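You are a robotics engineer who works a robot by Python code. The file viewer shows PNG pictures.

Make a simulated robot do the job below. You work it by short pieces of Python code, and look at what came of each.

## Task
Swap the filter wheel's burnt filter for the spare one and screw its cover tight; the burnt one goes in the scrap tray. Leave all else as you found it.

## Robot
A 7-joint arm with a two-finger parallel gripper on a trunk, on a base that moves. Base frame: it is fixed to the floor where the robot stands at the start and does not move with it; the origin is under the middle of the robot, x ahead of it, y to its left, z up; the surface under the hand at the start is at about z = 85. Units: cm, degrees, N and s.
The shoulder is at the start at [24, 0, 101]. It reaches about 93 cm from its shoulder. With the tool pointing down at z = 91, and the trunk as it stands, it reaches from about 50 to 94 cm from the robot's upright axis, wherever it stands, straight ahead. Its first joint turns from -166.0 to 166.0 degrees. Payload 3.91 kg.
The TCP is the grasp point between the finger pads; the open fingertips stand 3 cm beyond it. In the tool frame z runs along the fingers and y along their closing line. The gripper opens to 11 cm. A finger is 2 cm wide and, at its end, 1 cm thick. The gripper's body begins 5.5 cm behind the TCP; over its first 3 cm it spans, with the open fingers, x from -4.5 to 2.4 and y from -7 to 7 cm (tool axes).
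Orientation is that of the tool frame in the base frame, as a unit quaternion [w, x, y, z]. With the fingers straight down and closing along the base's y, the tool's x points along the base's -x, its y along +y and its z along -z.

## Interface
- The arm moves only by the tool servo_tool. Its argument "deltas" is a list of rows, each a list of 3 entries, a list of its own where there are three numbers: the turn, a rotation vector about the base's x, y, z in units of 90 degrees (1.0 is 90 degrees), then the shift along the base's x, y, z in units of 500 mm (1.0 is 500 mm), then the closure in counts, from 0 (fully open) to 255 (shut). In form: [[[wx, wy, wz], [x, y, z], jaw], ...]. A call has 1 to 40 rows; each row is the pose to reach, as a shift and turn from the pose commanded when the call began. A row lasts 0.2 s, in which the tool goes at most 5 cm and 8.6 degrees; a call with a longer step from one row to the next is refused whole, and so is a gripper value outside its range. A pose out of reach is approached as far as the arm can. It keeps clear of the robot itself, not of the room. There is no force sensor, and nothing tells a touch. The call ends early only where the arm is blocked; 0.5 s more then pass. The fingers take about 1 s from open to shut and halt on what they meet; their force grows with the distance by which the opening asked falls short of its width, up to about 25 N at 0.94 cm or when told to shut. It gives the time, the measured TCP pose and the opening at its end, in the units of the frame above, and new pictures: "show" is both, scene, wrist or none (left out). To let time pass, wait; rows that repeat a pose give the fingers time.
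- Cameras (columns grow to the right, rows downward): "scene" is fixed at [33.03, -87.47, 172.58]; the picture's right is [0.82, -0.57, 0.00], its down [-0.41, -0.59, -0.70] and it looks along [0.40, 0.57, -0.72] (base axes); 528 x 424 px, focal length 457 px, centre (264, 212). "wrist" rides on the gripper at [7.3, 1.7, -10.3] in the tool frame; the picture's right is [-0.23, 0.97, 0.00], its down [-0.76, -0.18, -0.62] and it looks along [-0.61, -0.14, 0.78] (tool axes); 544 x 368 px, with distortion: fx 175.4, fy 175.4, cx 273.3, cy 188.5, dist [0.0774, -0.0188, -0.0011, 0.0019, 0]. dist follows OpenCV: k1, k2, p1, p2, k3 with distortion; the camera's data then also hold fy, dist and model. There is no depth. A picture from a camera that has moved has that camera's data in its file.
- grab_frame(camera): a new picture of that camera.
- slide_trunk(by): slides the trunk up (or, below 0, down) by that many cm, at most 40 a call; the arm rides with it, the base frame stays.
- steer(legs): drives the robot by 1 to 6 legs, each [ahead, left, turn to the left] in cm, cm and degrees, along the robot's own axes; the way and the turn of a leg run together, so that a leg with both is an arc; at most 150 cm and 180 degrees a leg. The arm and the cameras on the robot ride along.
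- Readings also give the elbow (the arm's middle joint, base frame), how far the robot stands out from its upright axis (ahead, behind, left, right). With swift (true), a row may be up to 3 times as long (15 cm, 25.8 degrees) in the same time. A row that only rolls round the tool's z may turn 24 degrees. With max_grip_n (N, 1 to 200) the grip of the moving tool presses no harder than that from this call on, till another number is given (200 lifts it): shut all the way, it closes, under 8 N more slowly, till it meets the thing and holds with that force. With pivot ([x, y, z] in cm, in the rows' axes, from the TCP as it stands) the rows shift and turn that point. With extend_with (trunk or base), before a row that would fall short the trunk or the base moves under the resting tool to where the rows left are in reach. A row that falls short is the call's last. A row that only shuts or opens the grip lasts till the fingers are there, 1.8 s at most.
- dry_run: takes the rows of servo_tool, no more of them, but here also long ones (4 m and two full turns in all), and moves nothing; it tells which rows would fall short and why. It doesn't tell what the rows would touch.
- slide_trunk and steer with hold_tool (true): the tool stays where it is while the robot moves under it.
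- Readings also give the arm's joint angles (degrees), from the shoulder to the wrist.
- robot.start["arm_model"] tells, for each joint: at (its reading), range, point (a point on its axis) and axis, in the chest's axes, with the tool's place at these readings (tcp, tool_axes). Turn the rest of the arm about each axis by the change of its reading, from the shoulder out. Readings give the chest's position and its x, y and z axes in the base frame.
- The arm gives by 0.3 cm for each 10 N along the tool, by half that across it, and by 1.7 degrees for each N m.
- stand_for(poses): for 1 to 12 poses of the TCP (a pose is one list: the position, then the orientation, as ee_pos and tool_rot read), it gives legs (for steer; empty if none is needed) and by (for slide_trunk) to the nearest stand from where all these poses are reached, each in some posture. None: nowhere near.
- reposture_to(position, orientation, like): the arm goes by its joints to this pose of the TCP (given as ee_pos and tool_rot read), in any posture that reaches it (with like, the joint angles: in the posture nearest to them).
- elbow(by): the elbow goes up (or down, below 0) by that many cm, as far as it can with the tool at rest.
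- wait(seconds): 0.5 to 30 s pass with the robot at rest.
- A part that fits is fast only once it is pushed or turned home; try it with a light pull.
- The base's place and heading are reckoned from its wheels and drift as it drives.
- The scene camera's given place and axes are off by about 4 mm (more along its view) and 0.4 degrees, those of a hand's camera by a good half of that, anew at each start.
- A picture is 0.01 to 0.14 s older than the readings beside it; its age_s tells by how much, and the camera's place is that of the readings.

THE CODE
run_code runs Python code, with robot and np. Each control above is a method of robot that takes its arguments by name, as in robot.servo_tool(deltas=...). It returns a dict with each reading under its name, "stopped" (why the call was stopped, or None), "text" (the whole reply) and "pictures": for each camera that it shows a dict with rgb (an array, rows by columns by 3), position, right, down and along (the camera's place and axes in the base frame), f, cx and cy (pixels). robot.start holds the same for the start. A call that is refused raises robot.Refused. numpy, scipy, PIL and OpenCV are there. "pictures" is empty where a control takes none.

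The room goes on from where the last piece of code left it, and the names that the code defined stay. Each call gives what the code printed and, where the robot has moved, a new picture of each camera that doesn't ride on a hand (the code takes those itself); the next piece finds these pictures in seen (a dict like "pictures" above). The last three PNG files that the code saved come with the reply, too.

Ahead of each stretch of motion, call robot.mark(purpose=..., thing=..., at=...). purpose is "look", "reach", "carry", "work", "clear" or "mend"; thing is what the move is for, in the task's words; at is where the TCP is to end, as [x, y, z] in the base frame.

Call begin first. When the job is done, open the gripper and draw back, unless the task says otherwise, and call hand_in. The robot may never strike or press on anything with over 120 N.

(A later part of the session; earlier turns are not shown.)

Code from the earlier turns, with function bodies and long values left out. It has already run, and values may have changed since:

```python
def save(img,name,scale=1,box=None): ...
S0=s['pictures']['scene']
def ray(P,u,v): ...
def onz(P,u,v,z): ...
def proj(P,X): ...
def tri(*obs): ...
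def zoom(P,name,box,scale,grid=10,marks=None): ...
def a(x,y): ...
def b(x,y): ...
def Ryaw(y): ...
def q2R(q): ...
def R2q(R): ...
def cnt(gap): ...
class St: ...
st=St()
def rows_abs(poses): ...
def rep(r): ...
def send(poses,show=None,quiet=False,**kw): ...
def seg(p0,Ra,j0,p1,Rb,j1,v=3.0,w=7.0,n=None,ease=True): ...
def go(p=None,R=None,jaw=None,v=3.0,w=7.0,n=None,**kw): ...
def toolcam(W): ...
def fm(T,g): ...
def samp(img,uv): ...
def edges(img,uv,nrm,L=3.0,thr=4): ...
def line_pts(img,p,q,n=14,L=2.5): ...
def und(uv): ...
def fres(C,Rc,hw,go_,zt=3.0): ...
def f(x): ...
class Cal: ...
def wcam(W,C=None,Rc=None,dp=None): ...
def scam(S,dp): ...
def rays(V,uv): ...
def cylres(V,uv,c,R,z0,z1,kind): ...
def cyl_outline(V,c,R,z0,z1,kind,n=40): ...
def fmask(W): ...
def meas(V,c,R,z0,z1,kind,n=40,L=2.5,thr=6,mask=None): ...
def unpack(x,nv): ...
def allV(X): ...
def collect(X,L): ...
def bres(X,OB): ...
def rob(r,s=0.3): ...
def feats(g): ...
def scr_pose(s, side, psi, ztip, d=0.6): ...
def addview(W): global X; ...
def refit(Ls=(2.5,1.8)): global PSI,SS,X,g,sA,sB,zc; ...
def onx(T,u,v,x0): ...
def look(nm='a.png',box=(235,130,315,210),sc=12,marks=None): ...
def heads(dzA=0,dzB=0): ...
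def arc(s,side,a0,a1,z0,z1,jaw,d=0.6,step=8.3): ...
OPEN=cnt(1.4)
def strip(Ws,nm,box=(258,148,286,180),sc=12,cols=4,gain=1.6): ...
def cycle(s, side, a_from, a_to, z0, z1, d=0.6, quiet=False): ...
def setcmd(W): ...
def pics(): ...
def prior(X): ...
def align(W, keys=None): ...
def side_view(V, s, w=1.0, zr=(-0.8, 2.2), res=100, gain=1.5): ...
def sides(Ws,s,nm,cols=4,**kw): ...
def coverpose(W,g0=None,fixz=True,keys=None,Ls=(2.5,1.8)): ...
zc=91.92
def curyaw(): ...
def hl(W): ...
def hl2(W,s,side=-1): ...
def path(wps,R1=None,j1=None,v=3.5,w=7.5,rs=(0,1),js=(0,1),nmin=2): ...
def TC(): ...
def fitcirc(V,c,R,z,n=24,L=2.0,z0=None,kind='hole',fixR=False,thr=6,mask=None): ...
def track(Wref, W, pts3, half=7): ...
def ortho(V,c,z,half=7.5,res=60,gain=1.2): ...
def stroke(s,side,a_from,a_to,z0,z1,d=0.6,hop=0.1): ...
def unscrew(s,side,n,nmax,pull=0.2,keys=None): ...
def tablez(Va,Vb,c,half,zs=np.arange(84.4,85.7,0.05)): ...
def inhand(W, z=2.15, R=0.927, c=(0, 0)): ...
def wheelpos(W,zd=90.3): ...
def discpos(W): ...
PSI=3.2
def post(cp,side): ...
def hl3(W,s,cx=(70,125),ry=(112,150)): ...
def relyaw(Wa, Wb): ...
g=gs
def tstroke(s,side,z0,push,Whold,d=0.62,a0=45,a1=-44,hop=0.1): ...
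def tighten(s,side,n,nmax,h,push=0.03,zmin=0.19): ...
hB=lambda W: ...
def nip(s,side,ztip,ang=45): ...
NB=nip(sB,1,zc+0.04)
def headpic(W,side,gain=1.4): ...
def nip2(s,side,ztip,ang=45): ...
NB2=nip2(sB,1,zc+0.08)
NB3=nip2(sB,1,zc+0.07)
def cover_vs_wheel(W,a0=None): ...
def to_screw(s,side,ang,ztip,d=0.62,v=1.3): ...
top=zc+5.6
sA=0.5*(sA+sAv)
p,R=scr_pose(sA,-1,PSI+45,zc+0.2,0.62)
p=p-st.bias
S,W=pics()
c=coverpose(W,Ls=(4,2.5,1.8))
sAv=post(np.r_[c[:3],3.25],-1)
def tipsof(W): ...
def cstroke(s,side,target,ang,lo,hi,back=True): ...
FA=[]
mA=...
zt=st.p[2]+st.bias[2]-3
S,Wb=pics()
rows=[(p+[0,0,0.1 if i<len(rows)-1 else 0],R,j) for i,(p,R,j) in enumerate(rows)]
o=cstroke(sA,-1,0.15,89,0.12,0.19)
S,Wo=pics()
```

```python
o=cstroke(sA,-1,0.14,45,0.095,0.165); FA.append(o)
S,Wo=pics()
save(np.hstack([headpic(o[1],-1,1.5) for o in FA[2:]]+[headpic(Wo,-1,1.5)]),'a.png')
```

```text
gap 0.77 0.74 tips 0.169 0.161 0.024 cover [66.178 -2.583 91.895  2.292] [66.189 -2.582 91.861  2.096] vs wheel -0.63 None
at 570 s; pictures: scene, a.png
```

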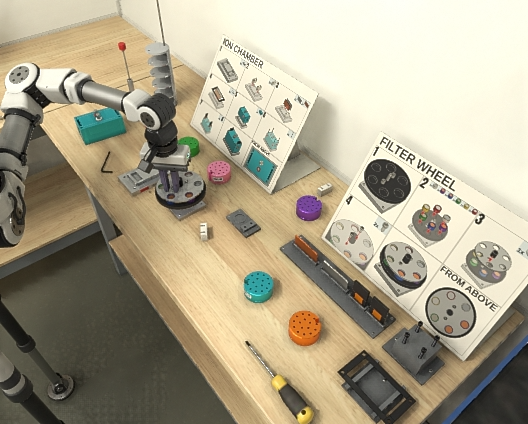

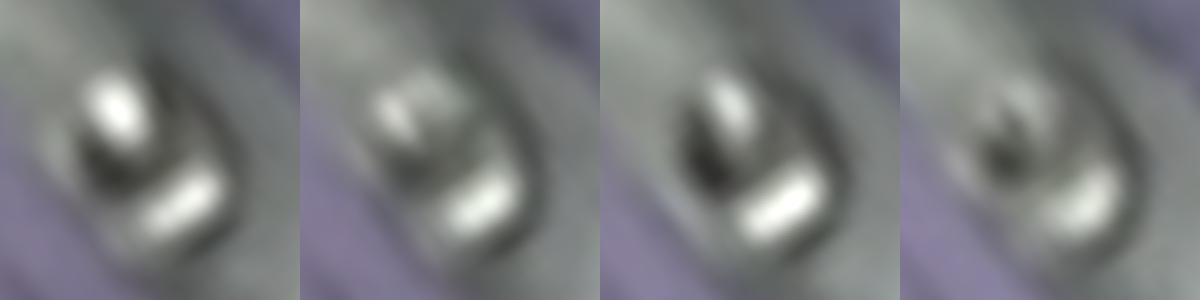

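```python
o=cstroke(sA,-1,0.115,45,0.07,0.15); FA.append(o)
S,Wo=pics()
save(np.hstack([headpic(o[1],-1,1.5) for o in FA[3:]]+[headpic(Wo,-1,1.5)]),'a.png')
```

```text
gap 0.77 0.77 tips 0.171 0.078 0.035 cover [66.201 -2.561 91.942  2.506] [66.21  -2.596 91.897  2.258] vs wheel -0.88 None
at 575 s; pictures: scene, a.png
```

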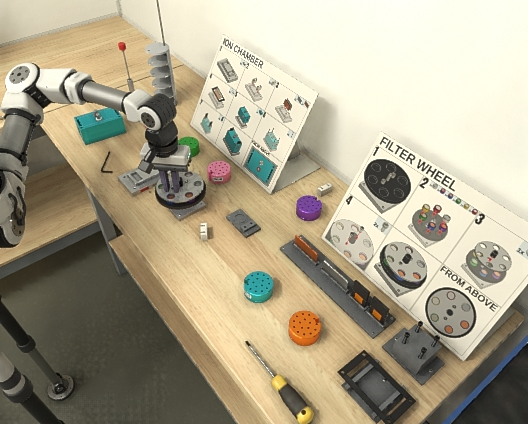

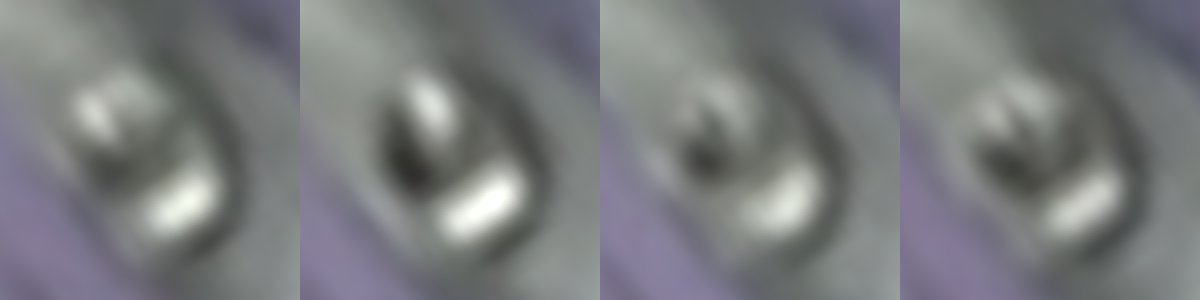

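```python
sB=np.array([68.28,-2.42])
p,R=scr_pose(sB,1,PSI+45,zc+0.16,0.62); p=p-st.bias
robot.mark(purpose='reach',thing='far cover screw',at=list(map(float,p)))
r=send(path([np.r_[st.p[:2],top-0.7],np.r_[st.p[:2]*.8+p[:2]*.2,top+0.3],np.r_[st.p[:2]*.25+p[:2]*.75,top+0.4],np.r_[p[:2],top]],R,OPEN,v=1.6),quiet=True)
S,W=pics(); h,c=tipsof(W); sBv=post(np.r_[c[:3],3.25],1); print(c,sBv); sB=0.5*(sB+sBv)
p,R=scr_pose(sB,1,PSI+45,zc+0.16,0.62); p=p-st.bias
r=go(p,R,v=1.1,quiet=True)
robot.mark(purpose='work',thing='far cover screw',at=list(map(float,scr_pose(sB,1,PSI-44,zc+.14)[0])))
FB=[]
o=cstroke(sB,1,0.135,89,0.08,0.17); FB.append(o)
S,Wo=pics()
save(np.hstack([headpic(NB3[2],1)]+[headpic(o[1],1) for o in FB]+[headpic(Wo,1)]),'a.png')
```

```text
[66.095 -2.471 91.885  2.464] [68.19162251 -2.35194515]
gap 0.8 0.79 tips 0.192 0.117 -0.002 cover [66.15  -2.48  91.906  2.428] [66.105 -2.513 91.898  2.212] vs wheel -0.81 None
at 585 s; pictures: scene, a.png
```

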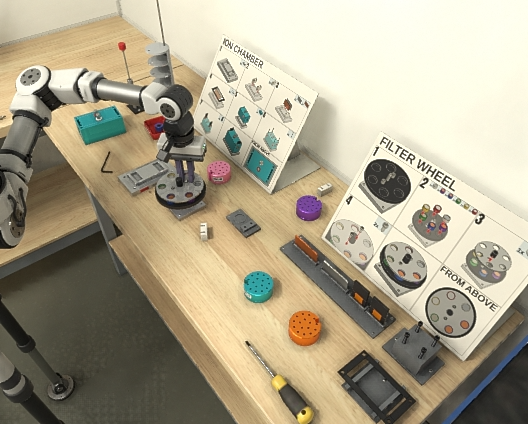

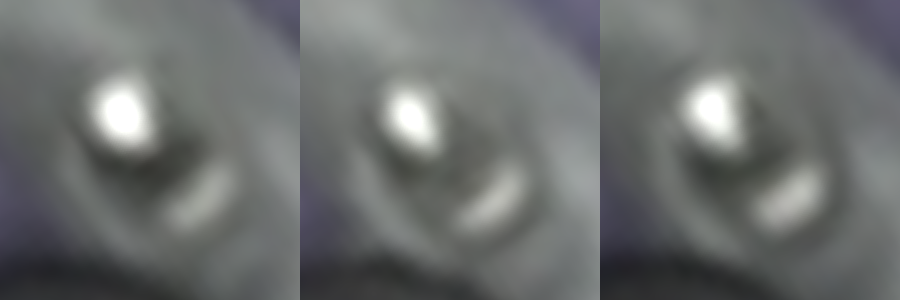

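```python
o=cstroke(sB,1,0.125,45,0.08,0.16,back=False); FB.append(o)
if o[0] is not None: save(np.hstack([headpic(W,1,1.8) for W in(NB[1],NB2[1],NB3[1],o[3])]),'a.png')
```

```text
gap 0.78 0.77 tips 0.111 0.115 0.018 cover [66.148 -2.449 91.928  2.317] [66.128 -2.505 91.9    2.472] vs wheel -0.84 None
at 587 s; pictures: scene, a.png
```

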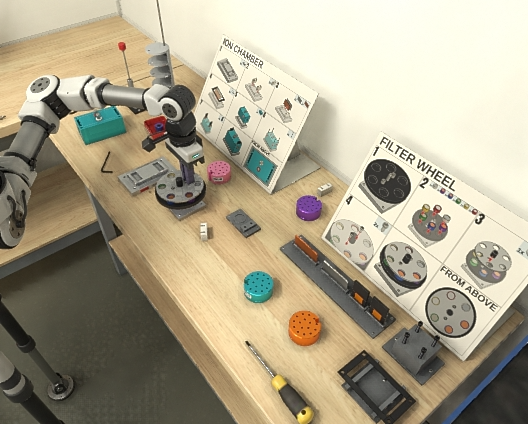

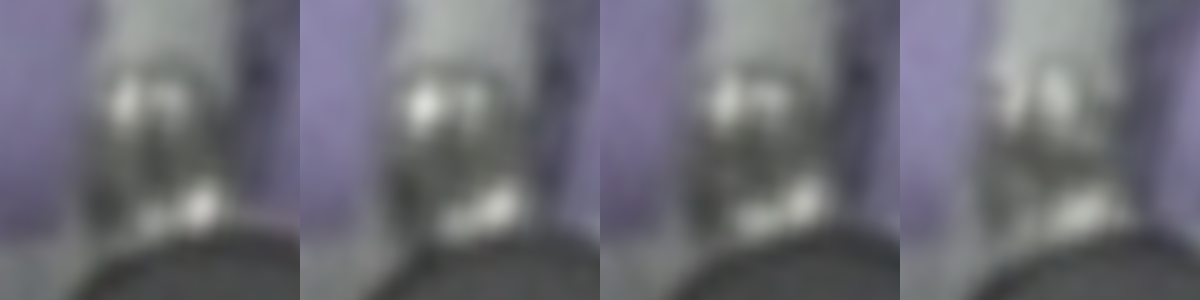

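```python
zt=st.p[2]+st.bias[2]-3
rows=arc(sB,1,0,45,zt,zt+0.03,OPEN,0.62); rows=[(p+[0,0,0.1 if i<len(rows)-1 else 0],R,j) for i,(p,R,j) in enumerate(rows)]
send([(st.p,st.R,OPEN)]+rows,quiet=True)
S,Wo=pics()
save(np.hstack([headpic(W,1) for W in(NB3[2],FB[0][1],FB[1][1],Wo)]),'a.png')
```

```text
at 590 s; pictures: scene, a.png
```

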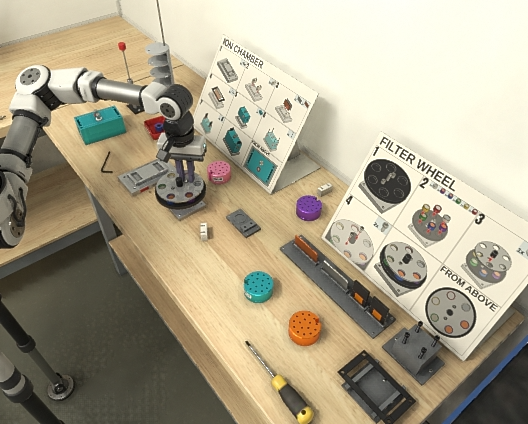

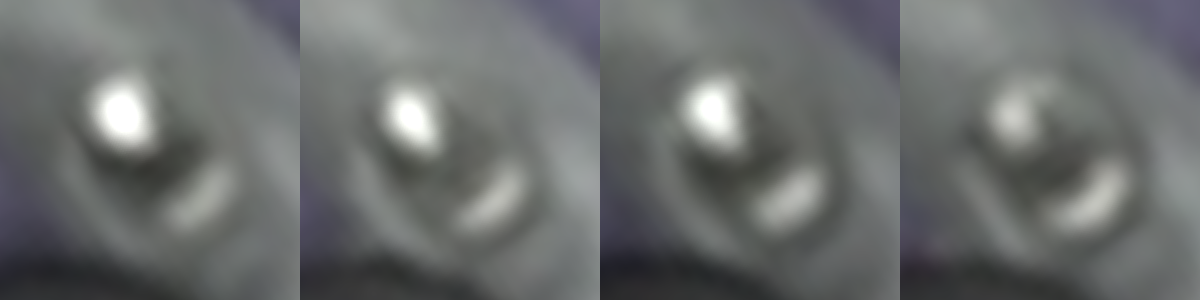

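```python
o=cstroke(sB,1,0.12,45,0.08,0.15); FB.append(o)
S,Wo=pics()
if o[0] is not None: save(np.vstack([np.hstack([headpic(W,1) for W in(FB[1][1],FB[2][1],Wo)]),np.hstack([headpic(W,1,1.8) for W in(NB3[1],FB[1][3],FB[2][3])])]),'a.png')
```

```text
grip height off 0.158
at 591 s; pictures: scene
```

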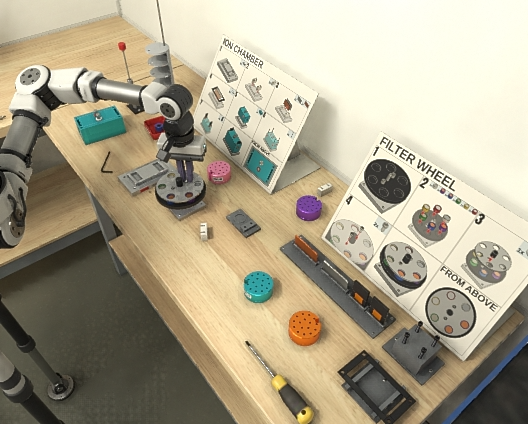

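```python
print(FB[2][2]['gap']); zt=st.p[2]+st.bias[2]-3
r=send(arc(sB,1,45,0,zt-0.06,zt-0.07,255,0.62),quiet=True); S,Wb=pics(); print(Wb['gap'],tipsof(Wb))
rows=arc(sB,1,0,45,zt-0.02,zt-0.02,OPEN,0.62); rows=[(p+[0,0,0.12 if i<len(rows)-1 else 0],R,j) for i,(p,R,j) in enumerate(rows)]
send([(st.p,st.R,OPEN)]+rows,quiet=True)
S,Wo=pics(); FB[2]=(r,FB[2][1],FB[2][2],Wb)
save(np.vstack([np.hstack([headpic(W,1) for W in(FB[1][1],FB[2][1],Wo)]),np.hstack([headpic(W,1,1.8) for W in(NB3[1],FB[1][3],FB[2][3])])]),'a.png')
```

```text
0.75
0.75 (np.float64(0.20000000000001705), array([66.168, -2.49 , 91.747,  2.256]))
at 594 s; pictures: scene, a.png
```

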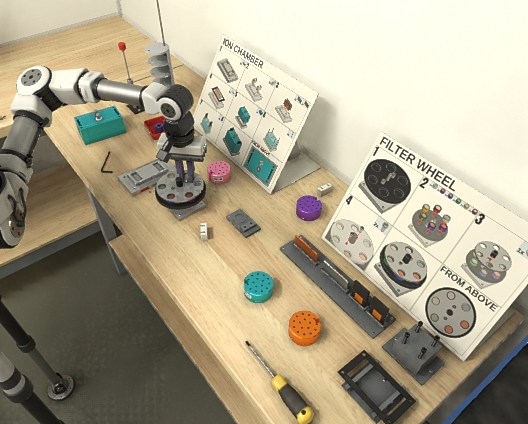

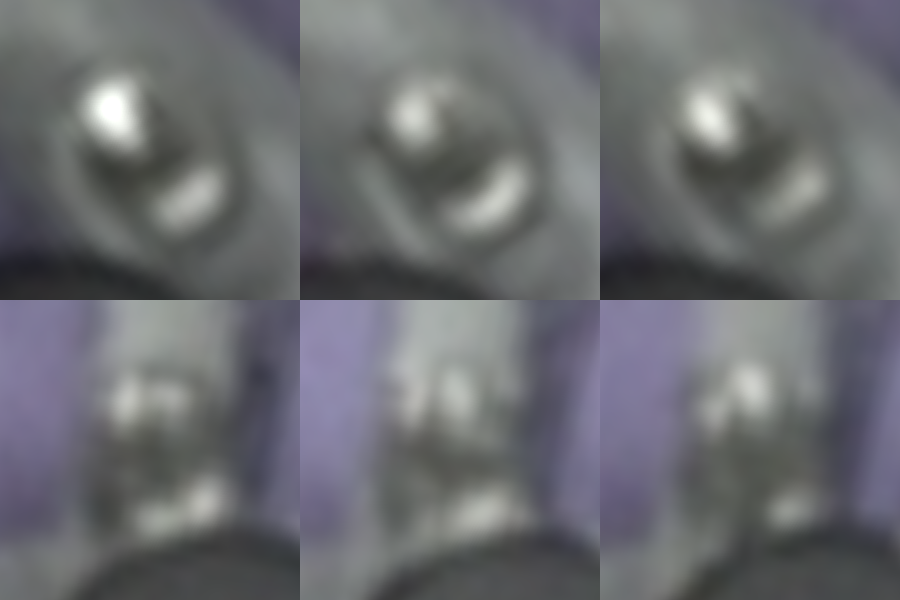

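```python
o=cstroke(sB,1,0.085,45,0.06,0.14); FB.append(o)
S,Wo=pics()
if o[0] is not None: save(np.vstack([np.hstack([headpic(W,1) for W in(FB[1][1],FB[2][1],FB[3][1],Wo)]),np.hstack([headpic(W,1,1.8) for W in(NB3[1],FB[1][3],FB[2][3],FB[3][3])])]),'a.png')
```

```text
gap 0.78 0.79 tips 0.14 0.118 -0.008 cover [66.167 -2.421 91.824  2.448] [66.136 -2.459 91.822  1.661] vs wheel -0.59 None
at 599 s; pictures: scene, a.png
```

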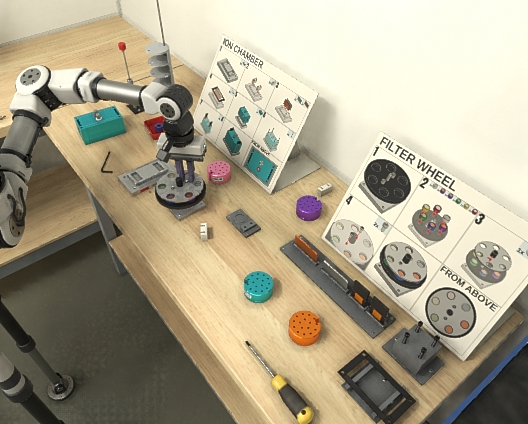

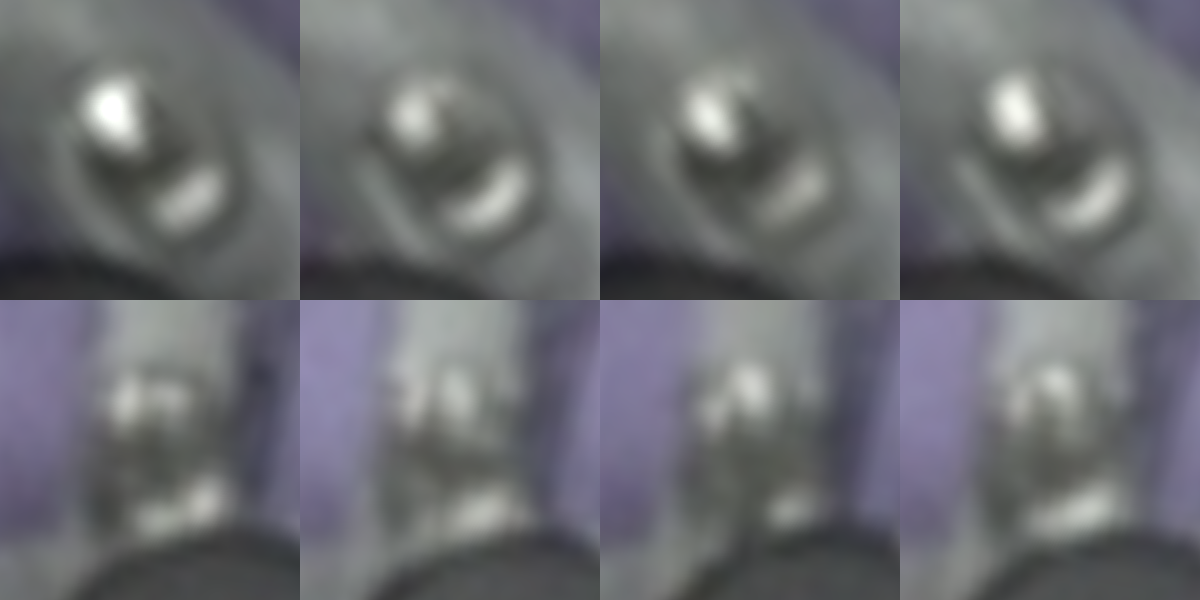

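```python
h,c=tipsof(Wo); print(c,cover_vs_wheel(Wo,c[3]))
robot.mark(purpose='clear',thing='filter wheel',at=[57.,-6.,108.])
r=send(path([st.p+[0,0,3.2],[64.5,-3.5,103],[57,-8,109]],Ryaw(0),0,rs=(0.25,1),js=(0.35,1),v=3.5))
SF,WF=pics()
zoom(SF,'a.png',(130,105,275,250),8,grid=0)
zoom(wcam(WF),'b.png',(230,95,370,215),8,grid=0)
d=np.clip(128+2*(SF['rgb'].astype(float)*S0['rgb'].mean()/SF['rgb'].mean()-S0['rgb']),0,255).astype(np.uint8); save(d,'c.png',2.5)
print(coverpose(WF,Ls=(4,2.5,1.8)))
```

```text
[66.124 -2.442 91.852  1.32 ] (array([ 0.001, -0.013]), np.float64(-1.55), [19, 23, 21, 14])
t 601.6 pos [56.94, -8.04, 109.05] err [-0.06 -0.04  0.05] rpy [ 0.11 -0.34  0.23] rerr [ 0.11 -0.34  0.23] gap 11.01 stop None q [-52.4, 112.6, 55.6, 115.5, 53.4, 107.8, 103.7]
[66.12  -2.581 91.7    1.365]
at 602 s; pictures: scene, a.png, b.png, c.png
```

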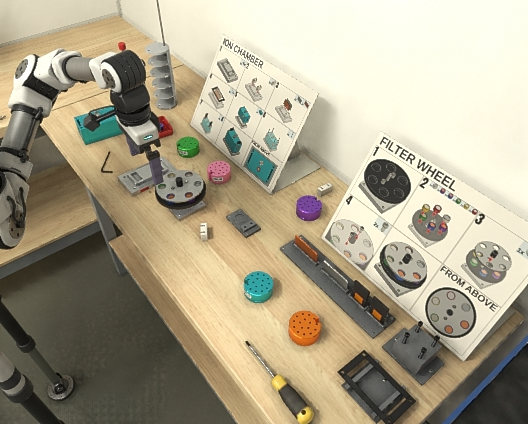

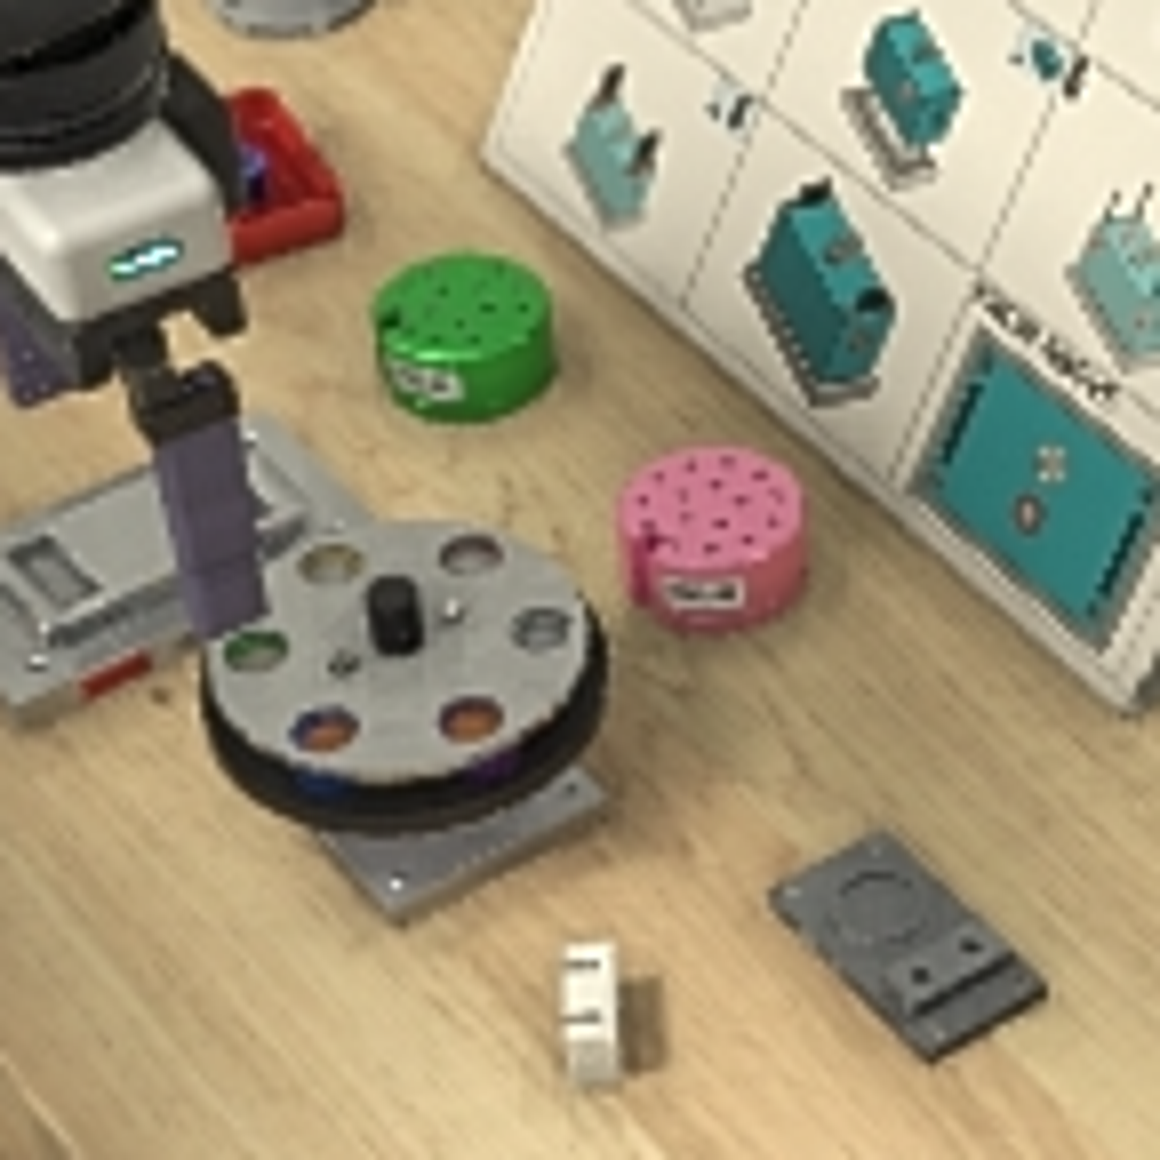

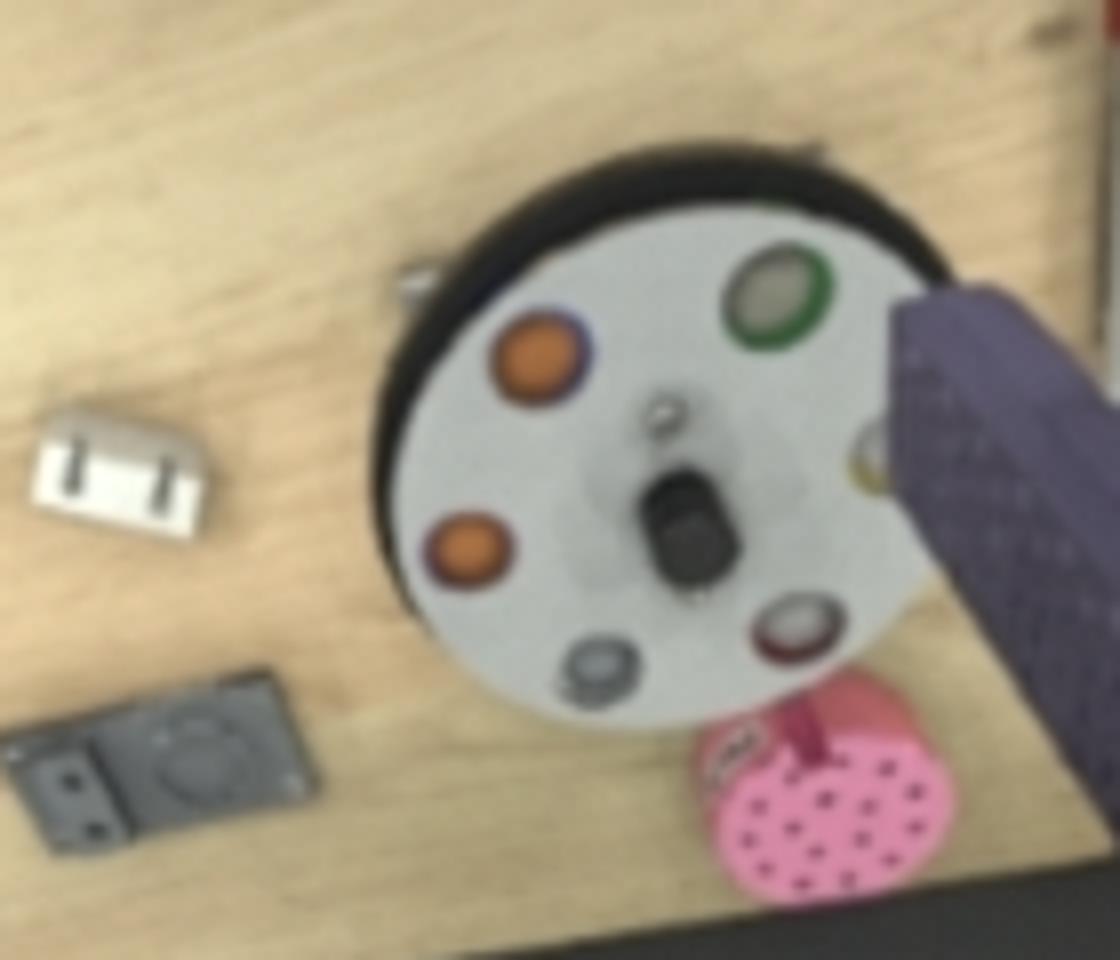

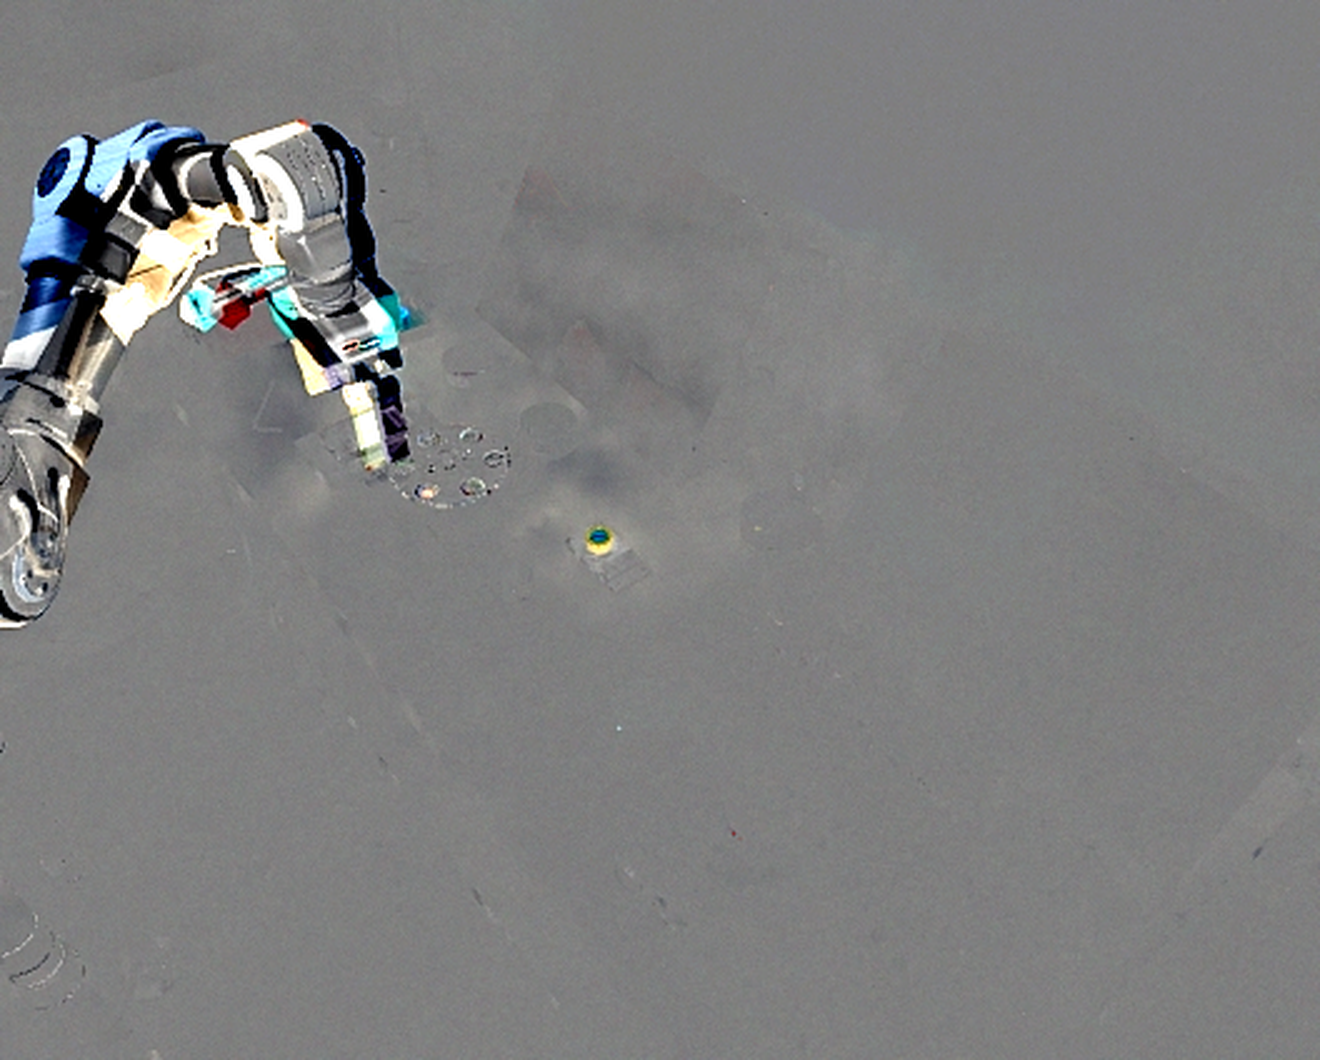

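Request:
hand_in()

```text
Handed in.
```

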